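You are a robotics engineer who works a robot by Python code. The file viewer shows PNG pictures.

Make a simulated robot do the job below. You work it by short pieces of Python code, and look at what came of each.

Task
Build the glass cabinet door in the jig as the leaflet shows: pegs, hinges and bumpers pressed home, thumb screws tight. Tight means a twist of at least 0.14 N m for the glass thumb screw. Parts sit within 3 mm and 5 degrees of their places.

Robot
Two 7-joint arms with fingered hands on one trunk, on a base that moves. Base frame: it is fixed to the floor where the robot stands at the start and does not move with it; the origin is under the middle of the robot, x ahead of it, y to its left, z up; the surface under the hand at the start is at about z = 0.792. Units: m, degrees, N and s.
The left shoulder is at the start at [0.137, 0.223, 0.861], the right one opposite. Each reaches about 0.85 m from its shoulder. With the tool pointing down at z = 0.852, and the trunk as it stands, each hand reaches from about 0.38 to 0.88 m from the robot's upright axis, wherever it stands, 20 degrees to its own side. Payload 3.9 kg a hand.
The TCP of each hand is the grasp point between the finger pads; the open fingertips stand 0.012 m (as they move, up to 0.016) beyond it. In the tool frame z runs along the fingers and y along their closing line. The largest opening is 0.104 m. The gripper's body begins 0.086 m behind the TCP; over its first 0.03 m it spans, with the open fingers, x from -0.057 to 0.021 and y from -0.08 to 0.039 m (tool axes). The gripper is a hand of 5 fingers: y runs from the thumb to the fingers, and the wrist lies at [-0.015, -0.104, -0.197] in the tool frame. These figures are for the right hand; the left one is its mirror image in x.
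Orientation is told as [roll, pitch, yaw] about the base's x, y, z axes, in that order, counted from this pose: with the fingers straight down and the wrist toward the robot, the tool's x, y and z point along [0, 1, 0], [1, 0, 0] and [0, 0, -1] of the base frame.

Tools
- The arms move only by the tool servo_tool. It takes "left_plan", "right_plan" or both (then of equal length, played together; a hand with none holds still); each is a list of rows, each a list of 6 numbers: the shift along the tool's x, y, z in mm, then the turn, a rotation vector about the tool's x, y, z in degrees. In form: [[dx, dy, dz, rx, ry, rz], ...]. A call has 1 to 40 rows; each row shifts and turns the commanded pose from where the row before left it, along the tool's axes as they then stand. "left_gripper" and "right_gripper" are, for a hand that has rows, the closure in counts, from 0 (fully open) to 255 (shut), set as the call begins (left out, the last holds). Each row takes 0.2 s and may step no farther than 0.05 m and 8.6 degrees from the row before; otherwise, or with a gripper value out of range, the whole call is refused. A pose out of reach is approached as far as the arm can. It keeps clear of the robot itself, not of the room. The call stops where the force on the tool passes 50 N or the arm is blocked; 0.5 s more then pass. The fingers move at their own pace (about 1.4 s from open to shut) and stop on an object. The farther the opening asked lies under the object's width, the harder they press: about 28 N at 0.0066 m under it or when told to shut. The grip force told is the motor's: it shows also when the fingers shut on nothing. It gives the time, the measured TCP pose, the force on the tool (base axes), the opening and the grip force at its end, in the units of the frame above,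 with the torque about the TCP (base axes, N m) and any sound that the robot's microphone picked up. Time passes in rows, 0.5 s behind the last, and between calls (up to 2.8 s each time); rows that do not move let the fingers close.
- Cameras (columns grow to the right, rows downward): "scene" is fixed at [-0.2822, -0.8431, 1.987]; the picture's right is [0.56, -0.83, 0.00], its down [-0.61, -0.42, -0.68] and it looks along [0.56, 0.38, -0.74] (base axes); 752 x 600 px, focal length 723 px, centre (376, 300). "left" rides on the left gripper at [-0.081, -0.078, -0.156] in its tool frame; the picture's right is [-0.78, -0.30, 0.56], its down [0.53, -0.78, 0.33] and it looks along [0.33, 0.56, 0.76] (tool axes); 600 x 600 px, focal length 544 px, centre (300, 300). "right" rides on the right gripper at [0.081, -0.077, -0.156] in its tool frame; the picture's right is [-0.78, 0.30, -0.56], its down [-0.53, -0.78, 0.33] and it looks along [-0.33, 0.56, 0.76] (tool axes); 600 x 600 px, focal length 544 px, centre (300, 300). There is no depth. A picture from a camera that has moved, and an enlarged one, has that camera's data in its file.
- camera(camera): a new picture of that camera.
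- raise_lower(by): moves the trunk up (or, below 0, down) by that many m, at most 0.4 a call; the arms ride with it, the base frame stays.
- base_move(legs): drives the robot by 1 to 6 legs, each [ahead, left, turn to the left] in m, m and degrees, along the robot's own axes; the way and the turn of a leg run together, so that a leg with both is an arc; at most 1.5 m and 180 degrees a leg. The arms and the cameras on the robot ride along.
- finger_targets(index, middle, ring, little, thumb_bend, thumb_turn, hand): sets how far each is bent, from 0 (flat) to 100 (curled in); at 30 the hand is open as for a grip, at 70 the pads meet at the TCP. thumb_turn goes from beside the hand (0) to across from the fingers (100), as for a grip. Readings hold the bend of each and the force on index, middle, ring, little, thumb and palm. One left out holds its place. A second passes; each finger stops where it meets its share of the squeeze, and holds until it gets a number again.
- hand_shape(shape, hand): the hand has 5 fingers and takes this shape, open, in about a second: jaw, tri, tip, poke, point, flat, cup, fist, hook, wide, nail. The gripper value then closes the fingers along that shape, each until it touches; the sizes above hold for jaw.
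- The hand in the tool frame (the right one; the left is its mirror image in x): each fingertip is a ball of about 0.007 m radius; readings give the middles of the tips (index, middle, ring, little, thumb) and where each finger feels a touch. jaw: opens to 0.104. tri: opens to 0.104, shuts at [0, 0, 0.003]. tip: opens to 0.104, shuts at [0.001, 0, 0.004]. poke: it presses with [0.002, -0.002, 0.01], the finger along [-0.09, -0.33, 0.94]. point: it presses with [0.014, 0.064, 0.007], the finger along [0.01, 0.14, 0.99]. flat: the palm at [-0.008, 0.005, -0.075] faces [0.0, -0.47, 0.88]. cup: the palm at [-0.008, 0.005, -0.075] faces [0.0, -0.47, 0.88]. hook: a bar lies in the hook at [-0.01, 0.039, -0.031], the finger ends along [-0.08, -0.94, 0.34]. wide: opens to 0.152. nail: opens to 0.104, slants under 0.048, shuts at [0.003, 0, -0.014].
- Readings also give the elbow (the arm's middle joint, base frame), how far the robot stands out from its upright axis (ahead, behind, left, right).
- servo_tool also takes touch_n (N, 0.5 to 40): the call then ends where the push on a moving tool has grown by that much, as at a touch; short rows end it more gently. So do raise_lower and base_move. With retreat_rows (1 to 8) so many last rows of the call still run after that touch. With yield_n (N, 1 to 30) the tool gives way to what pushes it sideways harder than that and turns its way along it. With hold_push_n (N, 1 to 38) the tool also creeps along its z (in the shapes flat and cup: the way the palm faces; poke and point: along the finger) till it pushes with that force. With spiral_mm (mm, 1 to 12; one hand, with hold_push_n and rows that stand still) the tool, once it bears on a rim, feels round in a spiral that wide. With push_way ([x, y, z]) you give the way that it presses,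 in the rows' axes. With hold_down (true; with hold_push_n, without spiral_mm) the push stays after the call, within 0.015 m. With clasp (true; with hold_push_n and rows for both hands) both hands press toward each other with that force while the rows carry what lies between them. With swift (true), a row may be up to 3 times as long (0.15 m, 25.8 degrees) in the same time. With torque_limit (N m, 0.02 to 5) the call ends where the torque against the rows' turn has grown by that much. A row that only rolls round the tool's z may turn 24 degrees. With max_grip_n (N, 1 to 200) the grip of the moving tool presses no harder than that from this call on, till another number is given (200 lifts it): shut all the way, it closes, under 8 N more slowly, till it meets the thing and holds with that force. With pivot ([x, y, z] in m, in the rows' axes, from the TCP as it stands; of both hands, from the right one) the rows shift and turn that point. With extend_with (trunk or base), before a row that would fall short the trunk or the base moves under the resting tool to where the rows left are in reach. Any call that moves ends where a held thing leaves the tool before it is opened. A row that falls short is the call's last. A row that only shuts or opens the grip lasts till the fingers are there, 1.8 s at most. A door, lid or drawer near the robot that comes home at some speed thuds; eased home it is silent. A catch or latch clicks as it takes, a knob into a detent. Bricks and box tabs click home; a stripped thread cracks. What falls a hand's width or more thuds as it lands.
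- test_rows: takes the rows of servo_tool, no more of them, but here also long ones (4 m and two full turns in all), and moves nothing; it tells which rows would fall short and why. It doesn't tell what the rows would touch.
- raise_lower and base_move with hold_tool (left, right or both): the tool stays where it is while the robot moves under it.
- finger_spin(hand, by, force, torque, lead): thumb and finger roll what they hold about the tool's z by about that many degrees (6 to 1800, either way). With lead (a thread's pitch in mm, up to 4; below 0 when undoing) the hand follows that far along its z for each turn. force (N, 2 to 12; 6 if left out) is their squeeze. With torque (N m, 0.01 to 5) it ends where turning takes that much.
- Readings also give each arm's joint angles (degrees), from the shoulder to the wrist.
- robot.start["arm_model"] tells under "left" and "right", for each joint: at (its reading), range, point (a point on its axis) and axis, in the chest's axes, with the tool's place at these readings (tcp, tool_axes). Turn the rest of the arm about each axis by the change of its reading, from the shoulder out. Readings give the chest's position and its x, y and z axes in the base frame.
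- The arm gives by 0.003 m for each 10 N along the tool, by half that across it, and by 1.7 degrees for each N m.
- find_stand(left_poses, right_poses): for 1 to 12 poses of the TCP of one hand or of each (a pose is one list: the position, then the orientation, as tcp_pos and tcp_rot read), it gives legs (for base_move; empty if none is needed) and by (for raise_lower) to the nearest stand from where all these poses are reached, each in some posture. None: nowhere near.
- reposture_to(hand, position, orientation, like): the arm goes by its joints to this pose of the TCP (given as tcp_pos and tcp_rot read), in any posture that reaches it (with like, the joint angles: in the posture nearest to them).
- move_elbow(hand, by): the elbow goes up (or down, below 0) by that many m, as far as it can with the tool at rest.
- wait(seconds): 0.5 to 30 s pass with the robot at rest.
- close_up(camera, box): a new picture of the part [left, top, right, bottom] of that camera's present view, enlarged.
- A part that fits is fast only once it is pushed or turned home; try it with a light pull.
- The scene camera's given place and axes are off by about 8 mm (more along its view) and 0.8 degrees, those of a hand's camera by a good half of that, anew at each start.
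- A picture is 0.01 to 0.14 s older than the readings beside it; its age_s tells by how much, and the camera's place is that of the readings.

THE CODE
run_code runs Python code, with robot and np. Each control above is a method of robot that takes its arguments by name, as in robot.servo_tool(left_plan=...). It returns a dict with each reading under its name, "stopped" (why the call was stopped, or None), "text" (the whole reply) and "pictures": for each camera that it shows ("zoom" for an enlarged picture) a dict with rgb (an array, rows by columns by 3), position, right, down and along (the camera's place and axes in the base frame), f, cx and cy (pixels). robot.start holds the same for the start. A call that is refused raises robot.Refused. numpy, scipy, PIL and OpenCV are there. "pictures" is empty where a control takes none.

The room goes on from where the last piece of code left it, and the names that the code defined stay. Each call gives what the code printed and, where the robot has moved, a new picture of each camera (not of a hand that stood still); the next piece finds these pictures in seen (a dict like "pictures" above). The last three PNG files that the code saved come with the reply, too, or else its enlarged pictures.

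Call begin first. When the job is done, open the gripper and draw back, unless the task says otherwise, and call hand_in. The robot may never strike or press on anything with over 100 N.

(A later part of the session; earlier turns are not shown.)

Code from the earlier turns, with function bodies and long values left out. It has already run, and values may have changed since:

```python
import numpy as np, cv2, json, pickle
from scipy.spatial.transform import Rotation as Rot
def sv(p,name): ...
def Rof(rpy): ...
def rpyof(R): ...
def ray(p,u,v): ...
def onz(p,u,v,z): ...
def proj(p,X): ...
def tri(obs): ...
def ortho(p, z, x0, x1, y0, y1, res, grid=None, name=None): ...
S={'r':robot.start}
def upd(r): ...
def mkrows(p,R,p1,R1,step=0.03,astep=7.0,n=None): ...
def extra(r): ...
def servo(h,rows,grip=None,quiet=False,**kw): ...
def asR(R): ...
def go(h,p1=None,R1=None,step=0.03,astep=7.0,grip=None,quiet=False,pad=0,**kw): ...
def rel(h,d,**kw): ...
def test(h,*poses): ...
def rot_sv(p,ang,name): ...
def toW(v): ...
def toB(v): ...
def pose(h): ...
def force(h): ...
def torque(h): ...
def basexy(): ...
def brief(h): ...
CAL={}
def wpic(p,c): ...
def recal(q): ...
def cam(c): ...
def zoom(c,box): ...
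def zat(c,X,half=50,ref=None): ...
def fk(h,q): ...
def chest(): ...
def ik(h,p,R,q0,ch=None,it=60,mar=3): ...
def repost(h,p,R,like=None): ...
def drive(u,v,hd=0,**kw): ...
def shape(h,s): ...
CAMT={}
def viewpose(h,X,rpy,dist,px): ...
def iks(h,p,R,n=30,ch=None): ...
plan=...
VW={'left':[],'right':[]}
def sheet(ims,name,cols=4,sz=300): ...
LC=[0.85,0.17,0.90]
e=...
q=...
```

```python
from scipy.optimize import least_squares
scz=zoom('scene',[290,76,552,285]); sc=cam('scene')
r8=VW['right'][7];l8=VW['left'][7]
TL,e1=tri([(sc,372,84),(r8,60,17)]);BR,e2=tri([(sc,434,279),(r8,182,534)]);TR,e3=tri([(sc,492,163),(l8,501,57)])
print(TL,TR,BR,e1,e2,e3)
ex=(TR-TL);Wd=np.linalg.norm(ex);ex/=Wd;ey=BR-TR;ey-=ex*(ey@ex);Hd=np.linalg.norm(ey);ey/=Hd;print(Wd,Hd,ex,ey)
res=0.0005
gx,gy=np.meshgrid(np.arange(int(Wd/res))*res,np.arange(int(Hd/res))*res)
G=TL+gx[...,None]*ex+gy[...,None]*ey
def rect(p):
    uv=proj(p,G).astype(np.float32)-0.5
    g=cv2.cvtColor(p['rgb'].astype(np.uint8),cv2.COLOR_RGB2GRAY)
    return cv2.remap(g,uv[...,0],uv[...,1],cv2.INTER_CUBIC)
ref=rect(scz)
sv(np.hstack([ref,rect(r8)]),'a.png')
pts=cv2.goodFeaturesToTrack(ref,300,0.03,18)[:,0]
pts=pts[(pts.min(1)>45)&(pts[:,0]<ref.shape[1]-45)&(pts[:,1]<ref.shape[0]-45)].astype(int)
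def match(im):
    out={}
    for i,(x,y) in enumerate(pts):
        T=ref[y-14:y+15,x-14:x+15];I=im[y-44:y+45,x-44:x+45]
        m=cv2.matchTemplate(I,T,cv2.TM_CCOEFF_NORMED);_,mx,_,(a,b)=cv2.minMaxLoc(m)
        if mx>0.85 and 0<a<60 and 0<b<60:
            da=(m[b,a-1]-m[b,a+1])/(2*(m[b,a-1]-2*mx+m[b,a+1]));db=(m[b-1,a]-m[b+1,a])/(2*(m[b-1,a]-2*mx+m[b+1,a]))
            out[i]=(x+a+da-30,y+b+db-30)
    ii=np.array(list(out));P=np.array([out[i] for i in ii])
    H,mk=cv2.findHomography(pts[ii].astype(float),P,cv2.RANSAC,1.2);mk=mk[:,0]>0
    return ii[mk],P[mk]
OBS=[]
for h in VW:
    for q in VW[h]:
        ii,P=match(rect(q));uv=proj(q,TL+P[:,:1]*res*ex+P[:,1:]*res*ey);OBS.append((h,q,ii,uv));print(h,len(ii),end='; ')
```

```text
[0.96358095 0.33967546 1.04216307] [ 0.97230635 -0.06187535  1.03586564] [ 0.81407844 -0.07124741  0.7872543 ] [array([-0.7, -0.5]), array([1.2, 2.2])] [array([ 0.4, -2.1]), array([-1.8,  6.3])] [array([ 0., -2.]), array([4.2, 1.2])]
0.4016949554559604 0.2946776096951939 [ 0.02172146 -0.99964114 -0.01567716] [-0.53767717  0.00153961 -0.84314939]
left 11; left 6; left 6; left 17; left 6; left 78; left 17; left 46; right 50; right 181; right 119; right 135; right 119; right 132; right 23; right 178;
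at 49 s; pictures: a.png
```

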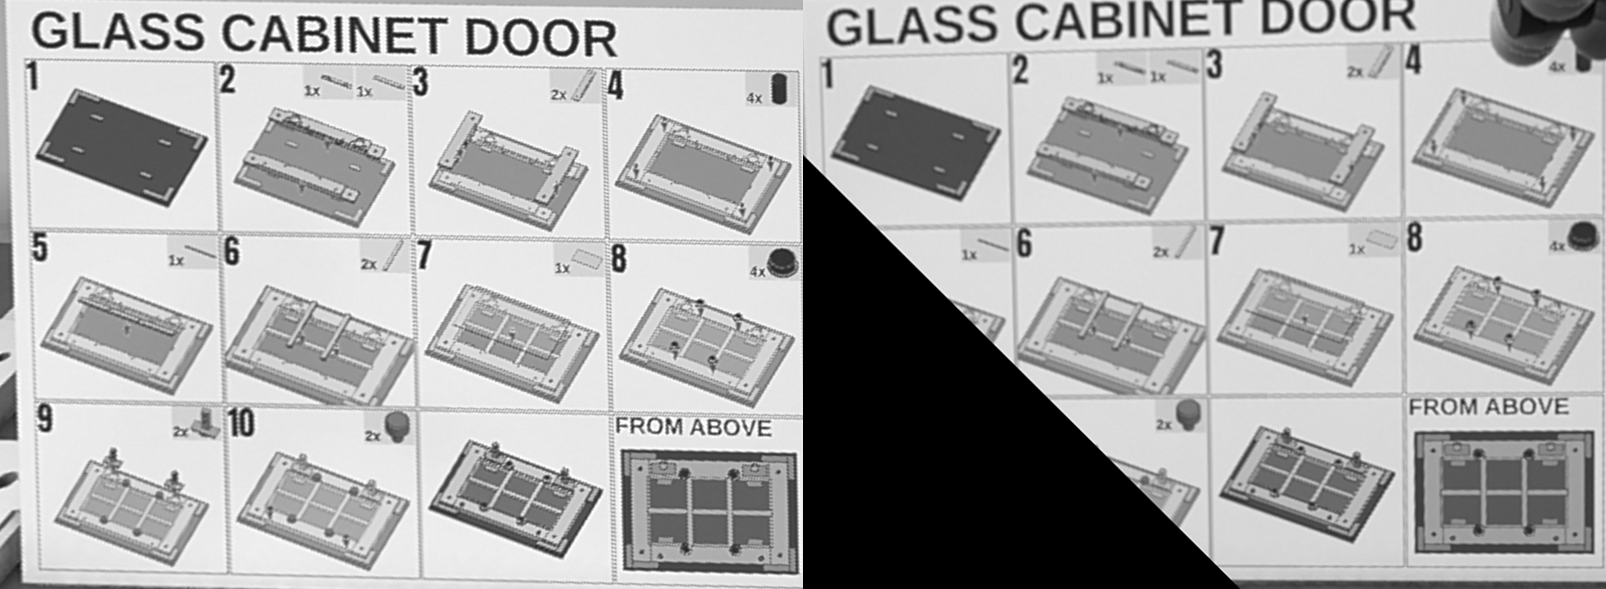

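```python
sift=cv2.SIFT_create(4000);refb=cv2.GaussianBlur(ref,(0,0),0.9)
k0,d0=sift.detectAndCompute(refb,None);bf=cv2.BFMatcher()
ref_keep=ref;ref=refb
OBS=[]
for h in VW:
    for q in VW[h]:
        im=rect(q);k1,d1=sift.detectAndCompute(im,None)
        ms=[a for a,b in bf.knnMatch(d0,d1,k=2) if a.distance<0.75*b.distance]
        A=np.array([k0[m.queryIdx].pt for m in ms]);B=np.array([k1[m.trainIdx].pt for m in ms])
        H,mk=cv2.findHomography(A,B,cv2.RANSAC,2.0)
        g=np.stack(np.meshgrid(np.arange(ref.shape[1]),np.arange(ref.shape[0])),-1).astype(np.float64)
        def touv(P):
            P2=cv2.perspectiveTransform(P.reshape(-1,1,2),H).reshape(P.shape)
            return proj(q,TL+P2[...,:1]*res*ex+P2[...,1:]*res*ey)
        uv=touv(g).astype(np.float32)-0.5
        im2=cv2.remap(cv2.cvtColor(q['rgb'].astype(np.uint8),cv2.COLOR_RGB2GRAY),uv[...,0],uv[...,1],cv2.INTER_CUBIC)
        ii,P=match(im2);OBS.append((h,q,ii,touv(P)));print(h,mk.sum(),len(ii),end='; ')
# leaflet points: homography of ref pixels in the plane
def lpts(x):
    Rl=Rot.from_rotvec(x[3:6]).as_matrix();a=pts*res-[0.2,0.15]
    w=1+a@x[9:11];b=np.stack([a[:,0]*(1+x[6])+a[:,1]*x[8],a[:,1]*(1+x[7])],1)/w[:,None]
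    return TL+0.2*ex+0.15*ey+x[:3]+(b[:,:1]*ex+b[:,1:]*ey)@Rl.T
def campose(q,c,mode):
    P,M=q['raw'];U,_,V=np.linalg.svd(M);M=U@V
    if mode=='tcp':
        p,R=q['tool'];P=p+R@CAMN[q['cam']][0];M=R@CAMN[q['cam']][1]
    return P+M@c[:3],M@Rot.from_rotvec(c[3:6]).as_matrix()
CAMN={}
for h in VW:
    CAMN[h]=(np.mean([q['tool'][1].T@(q['raw'][0]-q['tool'][0]) for q in VW[h]],0),Rot.from_matrix([q['tool'][1].T@q['raw'][1] for q in VW[h]]).mean().as_matrix())
def resid(x,mode):
    L=lpts(x);out=[]
    for h,q,ii,uv in OBS:
        c=x[11:17] if h=='left' else x[17:23];P,M=campose(q,c,mode);X=(L[ii]-P)@M
        out.append((300+q['f']*X[:,:2]/X[:,2:]-uv).ravel())
    return np.concatenate(out)
for mode in('cam','tcp'):
    s=least_squares(resid,np.zeros(23),args=(mode,),x_scale=0.01)
    print('\n',mode,'rms',np.sqrt(np.mean(s.fun**2)));x=s.x
    print(np.round(x[11:14]*1e3,2),np.round(np.degrees(x[14:17]),3),np.round(x[17:20]*1e3,2),np.round(np.degrees(x[20:23]),3))
    if mode=='cam':xc=x.copy()
```

```text
left 643 172; left 658 197; left 642 206; left 618 181; left 604 169; left 687 173; left 366 132; left 630 200; right 582 142; right 708 190; right 768 199; right 472 148; right 553 154; right 534 141; right 430 104; right 740 187; 
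 cam rms 0.8006750946924129
[ 1.12 -4.55 -9.07] [-0.139 -0.078 -0.328] [-2.3   3.23  7.83] [0.351 0.009 0.904]

 tcp rms 0.8173035933492013
[  7.42  -7.12 -10.24] [-0.389 -0.793 -0.471] [ 3.97 -4.28 10.44] [-0.314 -0.749  0.873]
at 49 s; pictures: none, as the robot has not moved
```

```python
def resid2(x,sp,sr,mode,fk_=True):
    L=lpts(x);out=[];pri=[]
    for j,(h,q,ii,uv) in enumerate(OBS):
        c=x[11:17] if h=='left' else x[17:23];P,M=campose(q,c,mode)
        d=x[29+6*j:35+6*j];pt=q['tool'][0];Rd=Rot.from_rotvec(d[3:]).as_matrix()
        P=pt+Rd@(P-pt)+d[:3];M=Rd@M
        X=(L[ii]-P)@M;n=X[:,:2]/X[:,2:];k=x[23:26] if h=='left' else x[26:29]
        r2=(n**2).sum(1,keepdims=True)
        out.append((300+q['f']*n*(1+k[0]+k[1]*r2)-uv).ravel()/0.3)
        pri+=[d[:3]/sp,d[3:]/np.radians(sr)]
    pri+=[x[11:14]/0.003,x[17:20]/0.003,x[14:17]/0.006,x[20:23]/0.006,x[23:29]/(0.05 if fk_ else 1e-6)]
    return np.concatenate(out+pri)
N=sum(2*len(o[2]) for o in OBS)
for mode,fk_ in(('cam',True),('cam',False),('tcp',False)):
    s=least_squares(resid2,np.r_[xc,np.zeros(6+6*len(OBS))],args=(0.0008,0.08,mode,fk_),x_scale=0.01,max_nfev=15);x=s.x
    D=x[29:].reshape(-1,6)
    print(mode,'px rms',0.3*np.sqrt(np.mean(s.fun[:N]**2)),'pos',np.round(D[:,:3].std(0)*1e3,2),'rot',np.round(np.degrees(D[:,3:].std(0)),3))
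    print(np.round(x[11:14]*1e3,2),np.round(np.degrees(x[14:17]),3),np.round(x[17:20]*1e3,2),np.round(np.degrees(x[20:23]),3),np.round(x[23:29],4))
    C=np.linalg.inv(s.jac.T@s.jac);sd=np.sqrt(np.diag(C));print('sd',np.round(sd[11:14]*1e3,2),np.round(np.degrees(sd[14:17]),3))
    if mode=='cam':xcam=x.copy();print(np.round(np.c_[D[:,:3]*1e3,np.degrees(D[:,3:])],2))
```

```text
cam px rms 0.07279252693893203 pos [0.61 0.53 0.61] rot [0.048 0.046 0.043]
[ 0.22 -2.29 -6.18] [ 0.083  0.077 -0.503] [0.55 1.91 7.06] [ 0.273 -0.35   0.822] [-0.0029 -0.0014 -0.      0.0016  0.0004 -0.    ]
sd [0.87 0.88 1.47] [0.075 0.074 0.079]
[[ 0.29 -0.87  0.42 -0.07 -0.02 -0.02]
 [-0.48  0.16  0.69 -0.05 -0.1  -0.03]
 [-0.07  0.44  0.25 -0.05  0.04  0.03]
 [ 0.44 -0.25  0.27  0.06  0.02 -0.06]
 [-0.67 -0.02  0.01  0.04  0.01  0.  ]
 [ 0.89  0.56 -0.23 -0.03  0.02  0.11]
 [-0.49 -0.44 -1.08  0.02  0.06 -0.01]
 [-0.36  0.66 -0.23  0.01 -0.    0.01]
 [-1.33  0.78 -0.56  0.03  0.05  0.07]
 [ 0.08 -0.33  1.25  0.02 -0.04 -0.02]
 [-0.84 -0.98 -0.17  0.06  0.03 -0.05]
 [ 0.51 -0.09 -0.17  0.03 -0.02 -0.02]
 [ 0.57  0.07  0.35 -0.06  0.   -0.  ]
 [ 0.74  0.31  0.22 -0.02 -0.04 -0.02]
 [ 0.39  0.6  -1.32  0.08  0.08 -0.04]
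 [ 0.32 -0.61  0.3  -0.07 -0.07  0.02]]
cam px rms 0.07280067796989795 pos [0.61 0.52 0.61] rot [0.048 0.046 0.046]
[ 0.15 -2.14 -7.55] [ 0.107  0.086 -0.492] [0.41 1.85 7.99] [ 0.27  -0.343  0.834] [-0. -0.  0.  0.  0.  0.]
sd [0.87 0.87 1.23] [0.073 0.073 0.079]
[[ 0.3  -0.89  0.45 -0.07 -0.01 -0.02]
 [-0.36  0.19  0.66 -0.05 -0.1  -0.05]
 [-0.06  0.5   0.22 -0.06  0.04  0.02]
 [ 0.46 -0.27  0.29  0.06  0.02 -0.06]
 [-0.69  0.05  0.02  0.03  0.   -0.01]
 [ 0.82  0.44 -0.22 -0.02  0.02  0.13]
 [-0.47 -0.47 -1.08  0.02  0.07 -0.  ]
 [-0.43  0.64 -0.21  0.01  0.    0.01]
 [-1.33  0.76 -0.56  0.03  0.05  0.08]
 [ 0.03 -0.3   1.27  0.01 -0.04 -0.03]
 [-0.83 -0.92 -0.19  0.06  0.02 -0.05]
 [ 0.51 -0.11 -0.15  0.03 -0.02 -0.01]
 [ 0.63  0.16  0.35 -0.06  0.   -0.  ]
 [ 0.75  0.24  0.19 -0.01 -0.03 -0.01]
 [ 0.34  0.61 -1.29  0.08  0.08 -0.03]
 [ 0.33 -0.63  0.26 -0.06 -0.07  0.02]]
tcp px rms 0.07308165663285796 pos [0.49 0.53 0.82] rot [0.044 0.056 0.053]
[-0.14 -1.54 -7.52] [ 0.164  0.051 -0.471] [-0.01  1.86  7.92] [ 0.295 -0.286  0.862] [-0. -0.  0.  0. -0. -0.]
sd [0.87 0.87 1.23] [0.073 0.073 0.079]
at 49 s; pictures: none, as the robot has not moved
```

```python
helper4 = r'''
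CAL['left']=np.r_[np.array([0.0,-1.85,-7.5])*1e-3,np.radians([0.135,0.07,-0.48])]
CAL['right']=np.r_[np.array([0.2,1.85,7.95])*1e-3,np.radians([0.283,-0.315,0.848])]
def fuse(q):
    h=q['cam'];p,R=q['tool'];P,M=q['raw'];U,_,V=np.linalg.svd(M);M=U@V
    R2=M@CAMN[h][1].T;p2=P-R2@CAMN[h][0]
    return (p+p2)/2,Rot.from_matrix([R,R2]).mean().as_matrix()
def camin(h):
    o,M=CAMN[h];c=CAL[h];return o+M@c[:3],M@Rot.from_rotvec(c[3:6]).as_matrix()
def settool(q,p,R):
    o,M=camin(q['cam']);q['position']=p+R@o;q['right'],q['down'],q['along']=(R@M).T;q['T']=(np.array(p),np.array(R));return q
def recal(q):
    if q['cam']!='scene': return settool(q,*fuse(q))
    P,M=q['raw'];U,_,V=np.linalg.svd(M); M=U@V
    if q['cam'] in CAL:
        c=CAL[q['cam']]; P=P+M@c[:3]; M=M@Rot.from_rotvec(c[3:6]).as_matrix()
    q['position']=P;q['right'],q['down'],q['along']=M.T
    return q
'''
open('h4.py','w').write(helper4); exec(helper4)
go('left',[0.48,0.42,1.05],[0,0,0])
JV=[]
for p,rpy in(([0.47,-0.02,1.02],[0,0,0]),([0.50,-0.17,1.0],[0,0,20]),([0.52,-0.22,1.0],[0,10,55])):
    go('right',p,rpy,pad=2);JV.append(cam('right'))
sheet(JV,'a.png',3,500)
q=JV[-1];im=q['rgb'].astype(np.uint8).copy();p,R=q['T']
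for t in q['tips']:
    X=p+R@t;u,v=proj(q,X);cv2.circle(im,(int(u),int(v)),int(0.007*544/((X-q['position'])@q['along'])),(255,0,0),1)
sv(im,'b.png')
```

```text
L p=[0.4824, 0.4199, 1.0496] rot=[0.1, -0.2, -0.3] F=[0.2, -0.2, 0.0] T=[-0.02, 0.01, 0.02] w=0.1036 g=0.1 ff=[0.0, 0.0, 0.1, 0.0, 0.1, 0.0]  left joints allow a turn about the tool's z of: [100.0, -140.0]
R p=[0.4717, -0.0197, 1.0186] rot=[-0.1, 0.1, 0.2] F=[0.8, 0.2, 0.1] T=[-0.0, -0.02, 0.04] w=0.1037 g=0.1 ff=[0.1, 0.0, 0.0, 0.0, 0.1, 0.0]  right joints allow a turn about the tool's z of: [130.0, -210.0]
R p=[0.4984, -0.17, 1.001] rot=[-0.1, -0.1, 19.8] F=[0.2, 0.3, -0.9] T=[-0.02, 0.03, 0.0] w=0.1037 g=0.0 ff=[0.0, 0.0, 0.0, 0.1, 0.0, 0.0]  right joints allow a turn about the tool's z of: [160.0, -190.0]
R p=[0.5187, -0.2189, 0.9983] rot=[0.0, 9.8, 55.1] F=[-0.2, 0.4, 0.6] T=[0.01, 0.0, 0.0] w=0.1037 g=0.1 ff=[0.0, 0.0, 0.1, 0.1, 0.0, 0.0]  right joints allow a turn about the tool's z of: [180.0, -80.0]
at 58 s; pictures: scene, right, left, a.png, b.png
```

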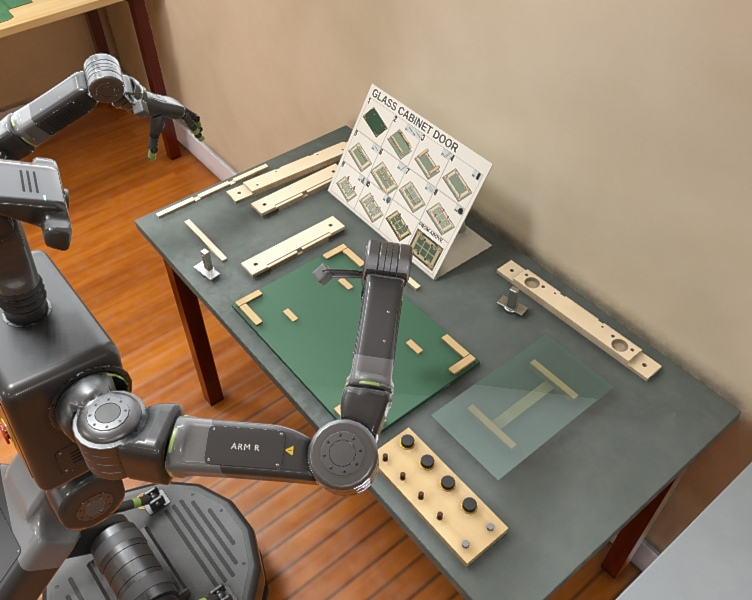

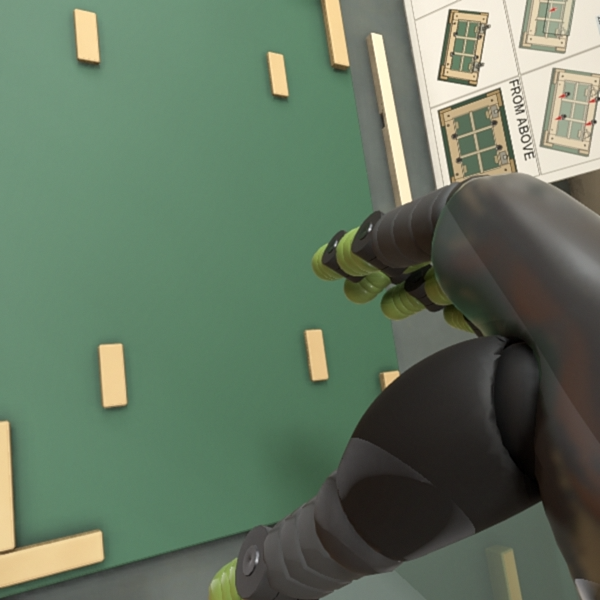

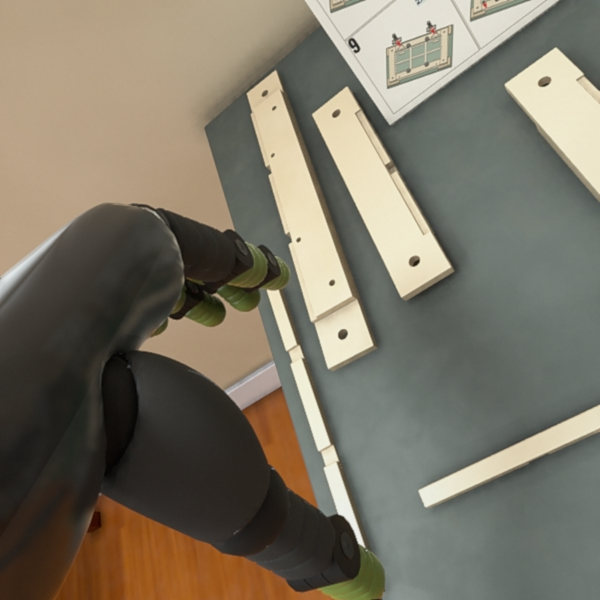

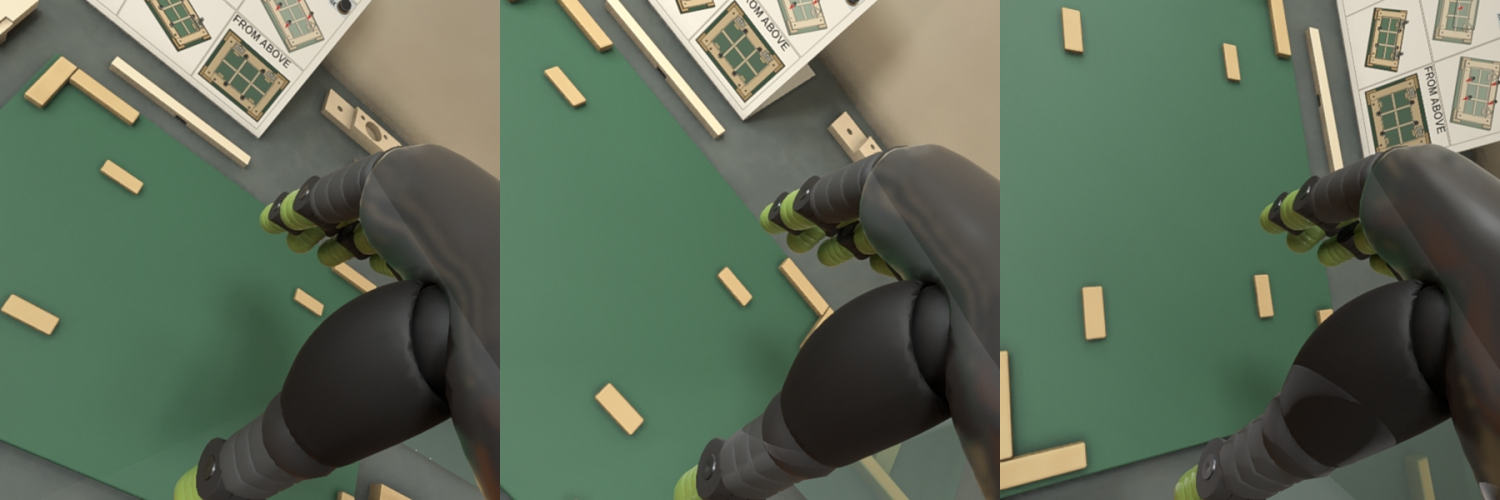

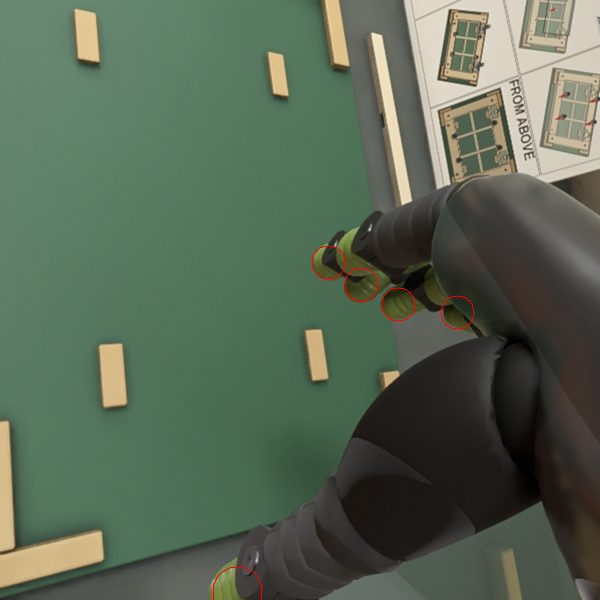

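```python
zA=zoom('right',[0,330,270,600]);sv(zA,'a.png')
zB=zoom('left',[270,180,470,380]);sv(zB,'b.png')
zC=zoom('left',[220,60,420,260]);sv(zC,'c.png')
print(tri([(JV[0],357,363),(JV[1],282,343),(JV[2],317,355)]))
print(tri([(JV[0],37,377),(JV[2],87,37)]))
```

```text
(array([ 0.66395174, -0.19283914,  0.77547574]), [array([ 3.9, -3.5]), array([-5.4,  0. ]), array([-1.4,  2.4])])
(array([0.50194066, 0.04946497, 0.79500954]), [array([-0.3,  0.6]), array([ 0.6, -0. ])])
at 58 s; pictures: a.png, b.png, c.png
```

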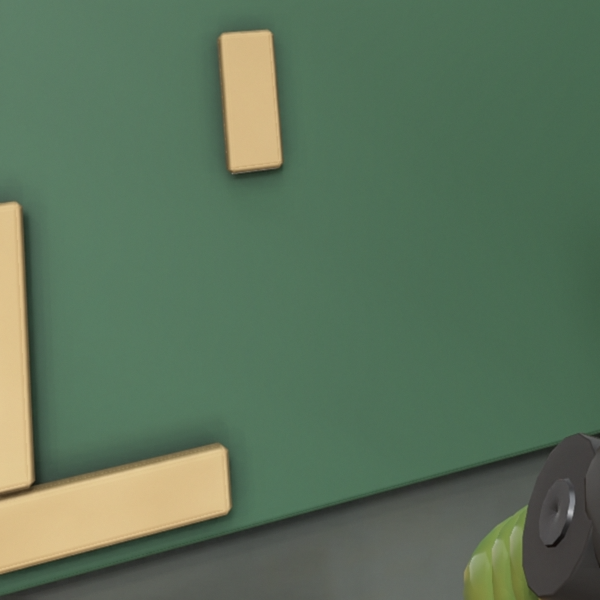

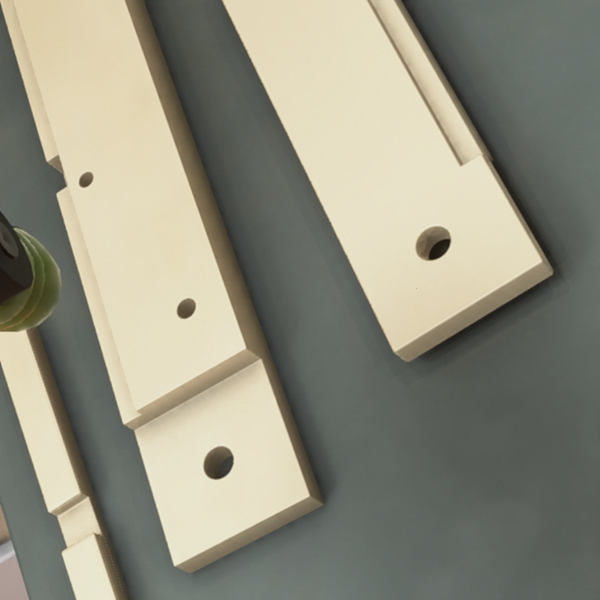

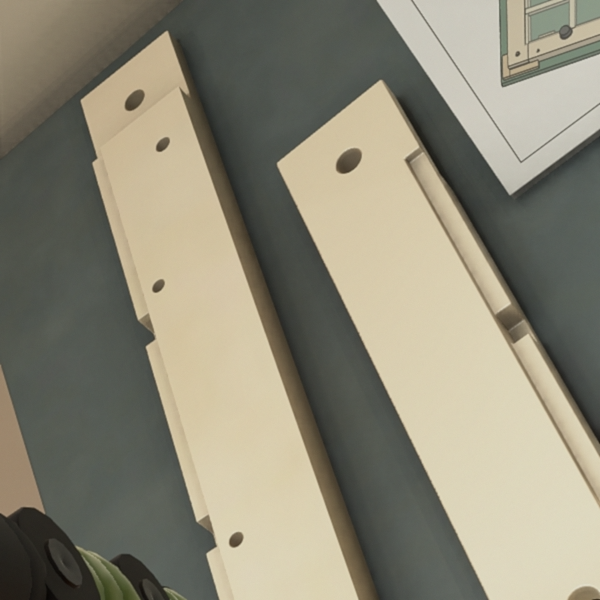

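```python
helper5 = r'''
from scipy.optimize import least_squares
from scipy.ndimage import map_coordinates, gaussian_filter
def B(x0,x1,y0,y1,z0,z1): return [min(x0,x1),min(y0,y1),min(z0,z1),max(x0,x1),max(y0,y1),max(z0,z1)]
# a model: dict(add=[boxes], sub=[boxes], holes=[(x,y,z,r)])
def inside(m,P):
    def ins(bs):
        if not len(bs): return np.zeros(P.shape[:-1],bool)
        b=np.array(bs); return ((P[...,None,:]>b[:,:3])&(P[...,None,:]<b[:,3:])).all(-1).any(-1)
    return ins(m['add'])&~ins(m.get('sub',[]))
def rawedges(m,ns=None,ds=0.004):
    P=[];T=[];N=[];k=0
    for b in list(m['add'])+list(m.get('sub',[])):
        lo=np.array(b[:3]);hi=np.array(b[3:])
        for a in range(3):
            n=ns[k] if ns else max(1,int((hi[a]-lo[a])/ds));N.append(n);k+=1
            t=(np.arange(n)+0.5)/n;o1,o2=(a+1)%3,(a+2)%3
            for s1 in(lo,hi):
                for s2 in(lo,hi):
                    p=np.zeros((n,3));p[:,a]=lo[a]+t*(hi[a]-lo[a]);p[:,o1]=s1[o1];p[:,o2]=s2[o2];P.append(p);T.append(np.tile(np.eye(3)[a],(n,1)))
    nb=sum(len(p) for p in P)
    for x,y,z,r in m.get('holes',[]):
        a=np.arange(20)*np.pi/10;P.append(np.c_[x+r*np.cos(a),y+r*np.sin(a),z+0*a]);T.append(np.c_[-np.sin(a),np.cos(a),0*a])
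    return np.vstack(P),np.vstack(T),N,nb
def realedges(m,P,T,nb):
    ok=np.ones(len(P),bool);e=1e-4
    if nb:
        a=np.argmax(abs(T[:nb]),1);E=np.eye(3);c=sum(inside(m,P[:nb]+e*s1*E[(a+1)%3]+e*s2*E[(a+2)%3]).astype(int) for s1 in(-1,1) for s2 in(-1,1))
        ok[:nb]=(c==1)|(c==3)
    return ok
def visible(m,P,C):
    d=C-P;d/=np.linalg.norm(d,axis=1,keepdims=True)
    ts=np.r_[np.arange(0.0004,0.004,0.0006),np.arange(0.004,0.06,0.0015)]
    if not len(m['add']): return np.ones(len(P),bool)
    return ~inside(m,P[:,None]+d[:,None]*ts[None,:,None]).any(1)
def poseM(x): return np.array(x[:3],float),Rot.from_euler('xyz',x[3:6],degrees=True).as_matrix()
def pcam(q,d=None):
    P=np.array(q['position']);M=np.stack([q['right'],q['down'],q['along']],1)
    if d is not None:
        c=q['T'][0] if 'T' in q else P;Rd=Rot.from_rotvec(d[3:]).as_matrix();P=c+Rd@(P-c)+d[:3];M=Rd@M
    return P,M
def pj(q,PM,X):
    Y=(X-PM[0])@PM[1];return np.stack([q['cx']+q['f']*Y[:,0]/Y[:,2],q['cy']+q['f']*Y[:,1]/Y[:,2]],1)
def imgf(q):
    if 'sm' not in q: q['sm']=gaussian_filter(np.sqrt(q['rgb'].astype(np.float32))*16,(0.8,0.8,0))
    return q['sm']
def handmask(q):
    if 'hm' in q: return q['hm']
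    return None
def fit(fn,par,free,pics,search=(4,2,1.2,0.8),sig=(0.0005,0.05),show=None,ds=0.004,thr=3.0,prior=None,verbose=True,minsep=0.7,skip=None):
    """fn(par)->list of (pose6, model); search in mm"""
    par=dict(par);x=np.array([par[k] for k in free],float);x0=x.copy()
    grp={};gi=[grp.setdefault(tuple(np.round(q['position'],6)),len(grp)) for q in pics]
    D=np.zeros((len(grp),6));nf=len(free)
    def build(x,nss=None):
        p=dict(par);p.update(zip(free,x));out=[]
        for j,(po,m) in enumerate(fn(p)):
            P,T,N,nb=rawedges(m,nss[j] if nss else None,ds);t,R=poseM(po);out.append((P,T,N,nb,t,R,m))
        return out
    for sr in search:
        ms=build(x);nss=[o[2] for o in ms];W=np.vstack([o[0]@o[5].T+o[4] for o in ms]);WT=np.vstack([o[1]@o[5].T for o in ms])
        real=np.concatenate([realedges(o[6],o[0],o[1],o[3]) for o in ms]);use=np.concatenate([np.full(len(o[0]),not o[6].get('occ',False)) for o in ms])
        if skip: use&=~skip(W)
        meas=[]
        for q,g in zip(pics,gi):
            PM=pcam(q,D[g]);H_,W_=q['rgb'].shape[:2];uv=pj(q,PM,W);dep=(W-PM[0])@PM[1][:,2]
            ok=real&(dep>0.05)&(uv[:,0]>3)&(uv[:,1]>3)&(uv[:,0]<W_-3)&(uv[:,1]<H_-3)
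            for o in ms:
                ii=np.where(ok)[0]
                if len(ii): ok[ii]=visible(o[6],(W[ii]-o[4])@o[5],(PM[0]-o[4])@o[5])
            hm=handmask(q)
            if hm is not None:
                ii=np.where(ok)[0];ok[ii]=~hm[uv[ii,1].astype(int),uv[ii,0].astype(int)]
            ii=np.where(ok)[0]
            if not len(ii): meas.append((ii,np.zeros((0,2)),np.zeros((0,2)),np.zeros(0),uv[ii]));continue
            t2=pj(q,PM,W[ii]+1e-4*WT[ii])-uv[ii];t2/=np.linalg.norm(t2,axis=1,keepdims=True)+1e-12;n2=np.c_[-t2[:,1],t2[:,0]]
            sc=q['f']/dep[ii]*1e-3   # px per mm
            # distance to the nearest parallel model edge on either side
            dd=uv[ii][None]-uv[ii][:,None];dn=(dd*n2[:,None]).sum(-1);dt=abs((dd*t2[:,None]).sum(-1))
            near=(dt<ds*1e3*0.6*sc[:,None])&(abs(t2@t2.T)>0.97)&(np.linalg.norm(np.cross(W[ii][None]-W[ii][:,None],WT[ii][:,None]),axis=-1)>0.0006)
            up=np.where(near&(dn>0),dn,1e9).min(1);dw=np.where(near&(dn<=0),-dn,1e9).min(1)
            L=np.maximum(sr*sc,1.5);K=int(L.max()*2)+3;s=np.arange(-K,K+1)*0.5
            im=imgf(q);pr=0
            for off in(-1.5,0,1.5):
                pp=uv[ii][:,None]+s[None,:,None]*n2[:,None]+off*t2[:,None]-0.5
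                pr=pr+np.stack([map_coordinates(im[...,c],[pp[...,1],pp[...,0]],order=1,mode='nearest') for c in range(3)],-1)/3
            gmag=np.linalg.norm(pr[:,2:]-pr[:,:-2],axis=-1);s1=s[1:-1]
            al=(abs(s1)[None]<=L[:,None])
            if sr<=2.0: al&=(s1[None]<up[:,None]*0.55)&(s1[None]>-dw[:,None]*0.55)
            pk=np.zeros_like(al);pk[:,1:-1]=(gmag[:,1:-1]>=gmag[:,:-2])&(gmag[:,1:-1]>=gmag[:,2:])
            gg=np.where(al&pk,gmag*(1-0.4*(s1[None]/L[:,None])**2),0);b=np.clip(gg.argmax(1),1,len(s1)-2);ar=np.arange(len(ii))
            g0,g1,g2=gmag[ar,b-1],gmag[ar,b],gmag[ar,b+1];off=s1[b]+0.5*np.clip((g0-g2)/(2*(g0-2*g1+g2)-1e-9),-1,1)
            good=(gg.max(1)>thr)&use[ii]&(np.minimum(up,dw)>np.maximum(minsep*sc,2.5))
            w=np.minimum(1,g1/20)/np.maximum(0.15*sc,0.35)/max(1,sr/1.5)
            meas.append((ii[good],(uv[ii]+off[:,None]*n2)[good],n2[good],w[good],uv[ii]))
        def res(z):
            ms=build(z[:nf],nss) if nf else None
            Wz=np.vstack([o[0]@o[5].T+o[4] for o in ms]) if nf else W
            Dz=z[nf:].reshape(-1,6);out=[]
            for q,g,(ii,m,n2,w,_) in zip(pics,gi,meas):
                r=((pj(q,pcam(q,Dz[g]),Wz[ii])-m)*n2).sum(1)*w;out.append(np.sign(r)*np.sqrt(np.log1p(r*r))*0.6)
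            out.append((Dz/np.r_[[sig[0]]*3,[np.radians(sig[1])]*3]).ravel())
            out.append(np.array([(z[i]-x0[i])/(prior or {}).get(k,0.01 if k not in ANG and not k.startswith('a_') else 3) for i,k in enumerate(free)]))
            return np.concatenate(out)
        xs=np.r_[[0.3 if (k in ANG or k.startswith('a_')) else 0.001 for k in free],np.full(D.size,0.001)]
        s=least_squares(res,np.r_[x,D.ravel()],x_scale=xs,max_nfev=8,diff_step=None);x=s.x[:nf];D=s.x[nf:].reshape(-1,6)
    par.update(zip(free,[float(v) for v in x]))
    sd=np.sqrt(np.diag(np.linalg.pinv(s.jac.T@s.jac)))
    if verbose:
        print('fit n=',[len(m[0]) for m in meas],'rms %.2f'%np.sqrt(np.mean(s.fun**2)),' '.join('%s=%.4f(%.1f)'%(k,x[i],sd[i]*1e3) if not(k in ANG or k.startswith('a_')) else '%s=%.2f(%.2f)'%(k,x[i],sd[i]) for i,k in enumerate(free)))
        print(' view shifts',np.round(np.c_[D[:,:3]*1e3,np.degrees(D[:,3:])],2).tolist())
    if show:
        ims=[]
        ms=build(x,nss);Wz=np.vstack([o[0]@o[5].T+o[4] for o in ms])
        for q,g,(ii,m,n2,w,al) in zip(pics,gi,meas):
            im=np.ascontiguousarray(q['rgb'].astype(np.uint8)).copy()
            for u,v in al: cv2.circle(im,(int(u*16-8),int(v*16-8)),12,(0,0,255),-1,cv2.LINE_AA,4)
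            for u,v in pj(q,pcam(q,D[g]),Wz[ii]): cv2.circle(im,(int(u*16-8),int(v*16-8)),14,(255,0,0),-1,cv2.LINE_AA,4)
            ims.append(im)
        sheet(ims[:6],show,min(3,len(ims)),600 if len(ims)<=2 else 520)
    par['_D']=D;par['_gi']=gi
    return par
ANG=('yaw','roll','pitch')
def sheet(ims,name,cols=4,sz=300):
    ims=[cv2.resize(np.asarray(i['rgb'] if isinstance(i,dict) else i).astype(np.uint8),(sz,sz),interpolation=cv2.INTER_AREA) for i in ims]
    while len(ims)%cols: ims.append(np.zeros_like(ims[0]))
    sv(np.vstack([np.hstack(ims[i:i+cols]) for i in range(0,len(ims),cols)]),name)
def mkmask(q):
    # the hand's outline from the fingertip readings and a fixed body polygon
    h=q['cam'];m=np.zeros((600,600),np.uint8);p,R=q['T'];o,M=camin(h)
    mir=(lambda P:P) if h=='right' else (lambda P:[(600-a,b) for a,b in P])
    cv2.fillPoly(m,[np.array(mir([(470,165),(520,165),(600,205),(600,600),(380,600),(330,470),(375,380),(450,330),(425,220)]))],1)
    roots=mir([(470,215),(480,250),(500,280),(520,310),(400,480)])
    for t,rt in zip(q['tips'],roots):
        Y=(t-o)@M;u,v=300+544*Y[:2]/Y[2];cv2.line(m,(int(u),int(v)),rt,1,int(2*0.0105*544/Y[2])+12)
    H_,W_=q['rgb'].shape[:2];uu,vv=np.meshgrid(np.arange(W_)+0.5,np.arange(H_)+0.5)
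    a=np.clip((300+544*(uu-q['cx'])/q['f']).astype(int),0,599);b=np.clip((300+544*(vv-q['cy'])/q['f']).astype(int),0,599)
    return m[b,a]>0
def handmask(q):
    if q['cam']=='scene': return None
    if 'hm' not in q: q['hm']=mkmask(q)
    return q['hm']
'''
open('h5.py','w').write(helper5); exec(helper5)
ims=[ortho(q,0.80,0.38,0.75,-0.35,0.2,0.001,0.05) for q in JV]
sv(np.vstack(ims),'a.png')
```

```text
at 58 s; pictures: a.png
```

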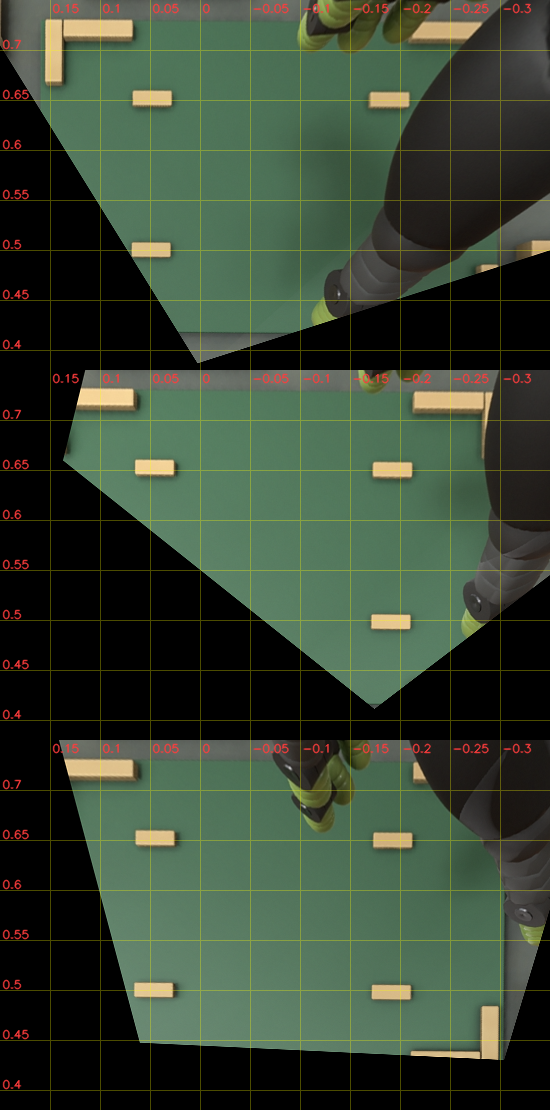

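```python
go('right',[0.50,-0.36,0.98],[0,5,25],pad=2);JV.append(cam('right'))
for p,rpy in(([0.50,0.12,1.0],[0,10,-55]),([0.48,0.02,0.98],[0,0,-15]),([0.47,0.2,0.96],[0,5,-20])):
    go('left',p,rpy,pad=2);JV.append(cam('left'))
def jigm(p):
    a,b,w,h=p['ja'],p['jb'],p['jw'],p['jh'];add=[]
    for sx in(-1,1):
        for sy in(-1,1):
            add+=[B(sx*a,sx*(a+w),sy*p['jl1'],sy*b,0,h),B(sx*p['jl2'],sx*(a+w),sy*b,sy*(b+w),0,h),B(sx*p['si'],sx*p['so'],sy*p['s0'],sy*p['s1'],0,p['sh'])]
    return dict(add=add)
def jigfn(p): return [([p['jx'],p['jy'],p['jz'],0,0,p['a_j']],jigm(p))]
JP=dict(jx=0.575,jy=-0.072,jz=0.789,a_j=-0.5,ja=0.139,jb=0.211,jw=0.016,jh=0.009,jl1=0.14,jl2=0.092,si=0.069,so=0.083,s0=0.099,s1=0.138,sh=0.006)
JP=fit(jigfn,JP,list(JP),JV,search=(5,3,2,1.2,0.8),show='a.png',sig=(0.0005,0.05))
```

```text
R p=[0.4989, -0.3623, 0.981] rot=[0.0, 5.2, 24.8] F=[-0.2, -0.7, -0.1] T=[0.0, 0.0, 0.0] w=0.1037 g=0.1 ff=[0.0, 0.0, 0.1, 0.0, 0.0, 0.0]  right joints allow a turn about the tool's z of: [180.0, -120.0]
L p=[0.4982, 0.1203, 1.0013] rot=[0.0, 10.2, -55.3] F=[0.3, -0.1, 0.2] T=[0.01, -0.02, -0.02] w=0.1036 g=0.1 ff=[0.0, 0.0, 0.0, 0.0, 0.0, 0.0]  left joints allow a turn about the tool's z of: [100.0, -180.0]
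L p=[0.4796, 0.0208, 0.9781] rot=[-0.4, -0.2, -14.8] F=[0.9, 0.2, 0.1] T=[0.0, 0.03, 0.05] w=0.1036 g=0.0 ff=[0.0, 0.1, 0.0, 0.0, 0.1, 0.0]  left joints allow a turn about the tool's z of: [200.0, -140.0]
L p=[0.4714, 0.1989, 0.9614] rot=[0.3, 5.1, -20.0] F=[-0.8, 0.9, -0.4] T=[0.03, 0.01, 0.0] w=0.1036 g=0.0 ff=[0.0, 0.0, 0.0, 0.0, 0.1, 0.0]  left joints allow a turn about the tool's z of: [190.0, -160.0]
fit n= [137, 137, 150, 106, 130, 112, 161] rms 0.29 jx=0.5779(0.3) jy=-0.0716(0.2) jz=0.7932(0.5) a_j=-0.52(0.02) ja=0.1363(0.2) jb=0.2113(0.3) jw=0.0169(0.1) jh=0.0054(0.1) jl1=0.1407(0.2) jl2=0.0906(0.2) si=0.0698(0.1) so=0.0841(0.2) s0=0.1007(0.2) s1=0.1399(0.2) sh=0.0029(0.2)
 view shifts [[-0.24, -0.14, 0.39, 0.05, -0.03, -0.08], [0.0, 0.19, -0.32, -0.0, 0.03, 0.04], [0.71, -0.34, -0.19, -0.01, -0.0, 0.01], [-0.36, 0.39, 0.47, 0.03, -0.02, 0.02], [0.2, -0.28, 0.13, 0.01, -0.01, -0.02], [-0.29, -0.33, -0.25, 0.01, -0.0, 0.04], [-0.03, 0.5, -0.24, 0.01, 0.01, -0.0]]
at 67 s; pictures: scene, right, left, a.png
```

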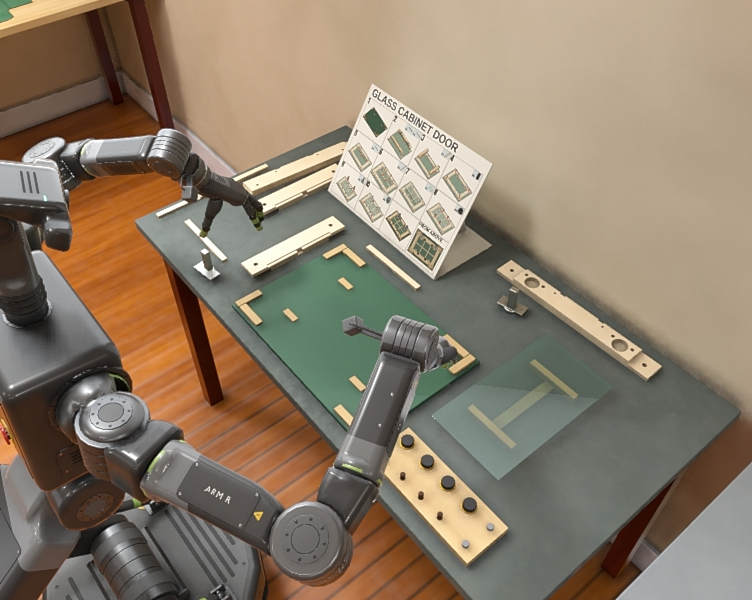

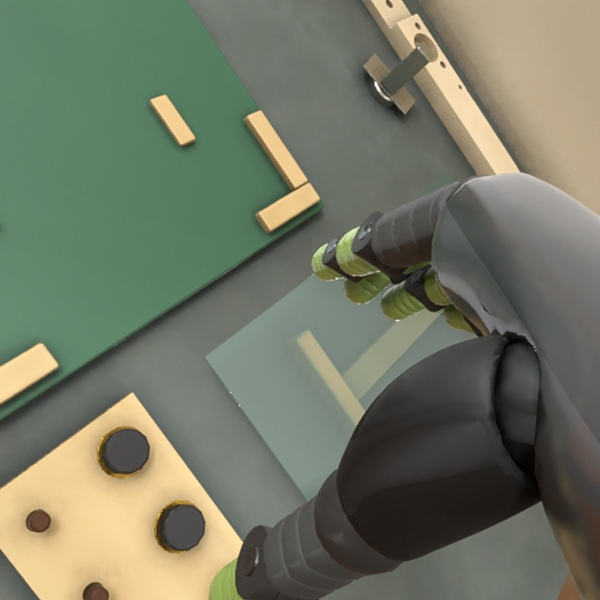

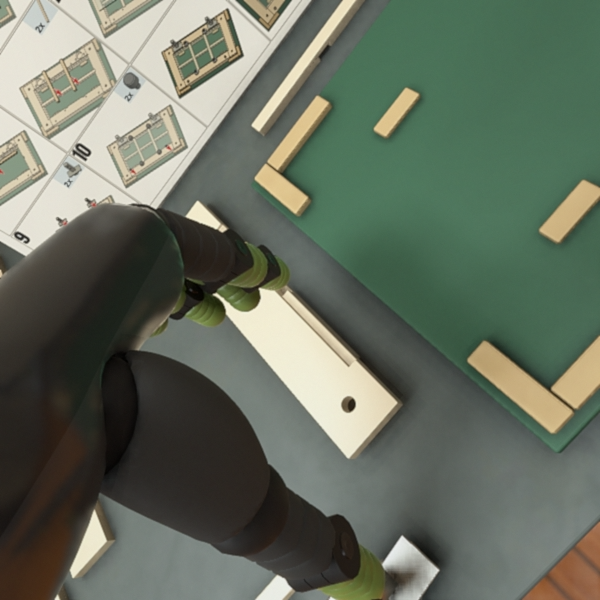

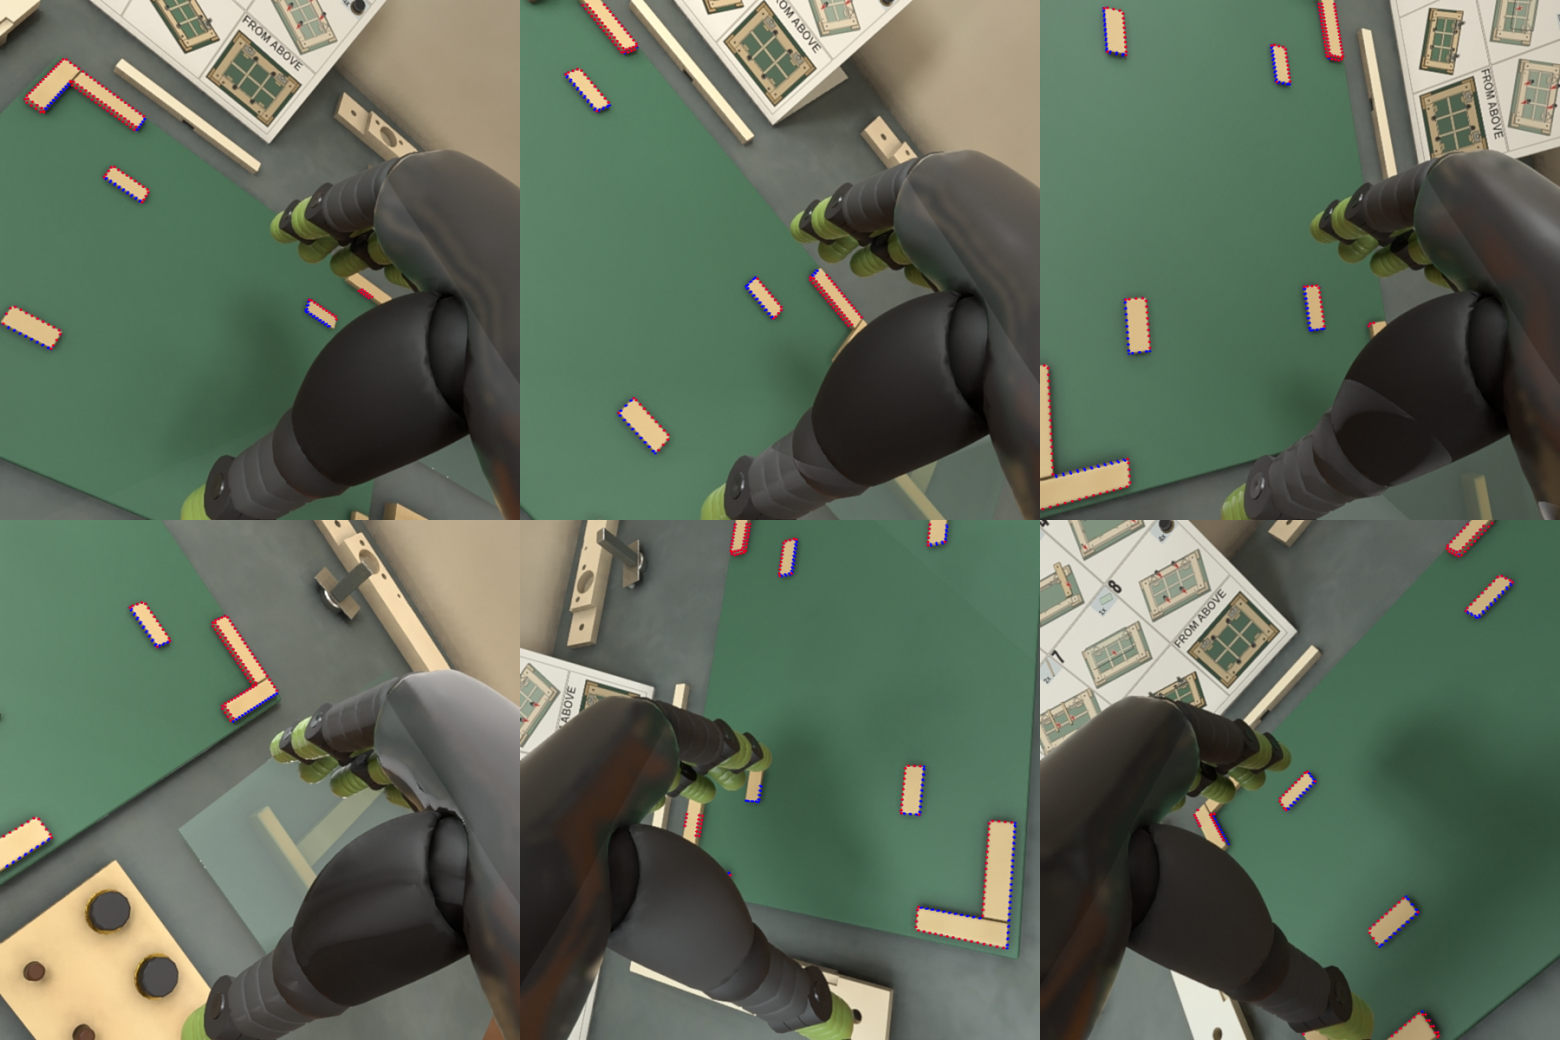

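```python
L3=lpts(xcam);uvL=proj(scz,TL+pts[:,:1]*res*ex+pts[:,1:]*res*ey)
rawP,rawM=scz['raw'];U_,_,V_=np.linalg.svd(rawM);rawM=U_@V_
def rs(c,extra_=None):
    PM=(rawP+rawM@c[:3],rawM@Rot.from_rotvec(c[3:]).as_matrix())
    o=[((pj(scz,PM,L3)-uvL)/3).ravel(),c[:3]/0.008,c[3:]/0.014]
    if extra_ is not None:o.append(((pj(extra_[0],PM,extra_[1])-extra_[2])/0.3).ravel())
    return np.concatenate(o)
s=least_squares(rs,np.zeros(6),x_scale=0.01);CAL['scene']=s.x;print(s.x,np.sqrt(np.mean(s.fun**2))*3)
sj=zoom('scene',[210,230,490,453])
P2=fit(jigfn,JP,[],[sj],search=(6,3,1.5),sig=(0.01,0.5),show='a.png')
Pj,_,_,_=rawedges(jigm(JP),ds=0.05);t,R=poseM(jigfn(JP)[0][0]);Wj=Pj@R.T+t
uvj=pj(sj,pcam(sj,P2['_D'][0]),Wj)
s=least_squares(rs,s.x,args=((sj,Wj[::4],uvj[::4]),),x_scale=0.01);CAL['scene']=s.x;print(s.x,np.sqrt(np.mean(s.fun**2)))
sc=cam('scene')
ortho(sc,0.782,0.3,1.1,-0.8,0.65,0.0012,0.1,'b.png')
ortho(sc,0.27,-0.3,0.8,-0.8,0.8,0.002,0.1,'c.png');
print(onz(sc,217,400,0),onz(sc,612,572,0))
```

```text
[ 0.00267867 -0.00399181 -0.00133577  0.00596286  0.00288248 -0.00090886] 0.1198023139647297
fit n= [366] rms 0.37 
 view shifts [[-0.28, -0.46, 2.09, -0.02, 0.0, 0.0]]
[ 0.00410086 -0.00598604 -0.00265786  0.00505556  0.00213308 -0.00064229] 0.21091060668597736
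[0.45100028 0.51781811 0.        ] [ 0.99544259 -0.68526332  0.        ]
at 67 s; pictures: a.png, b.png, c.png
```

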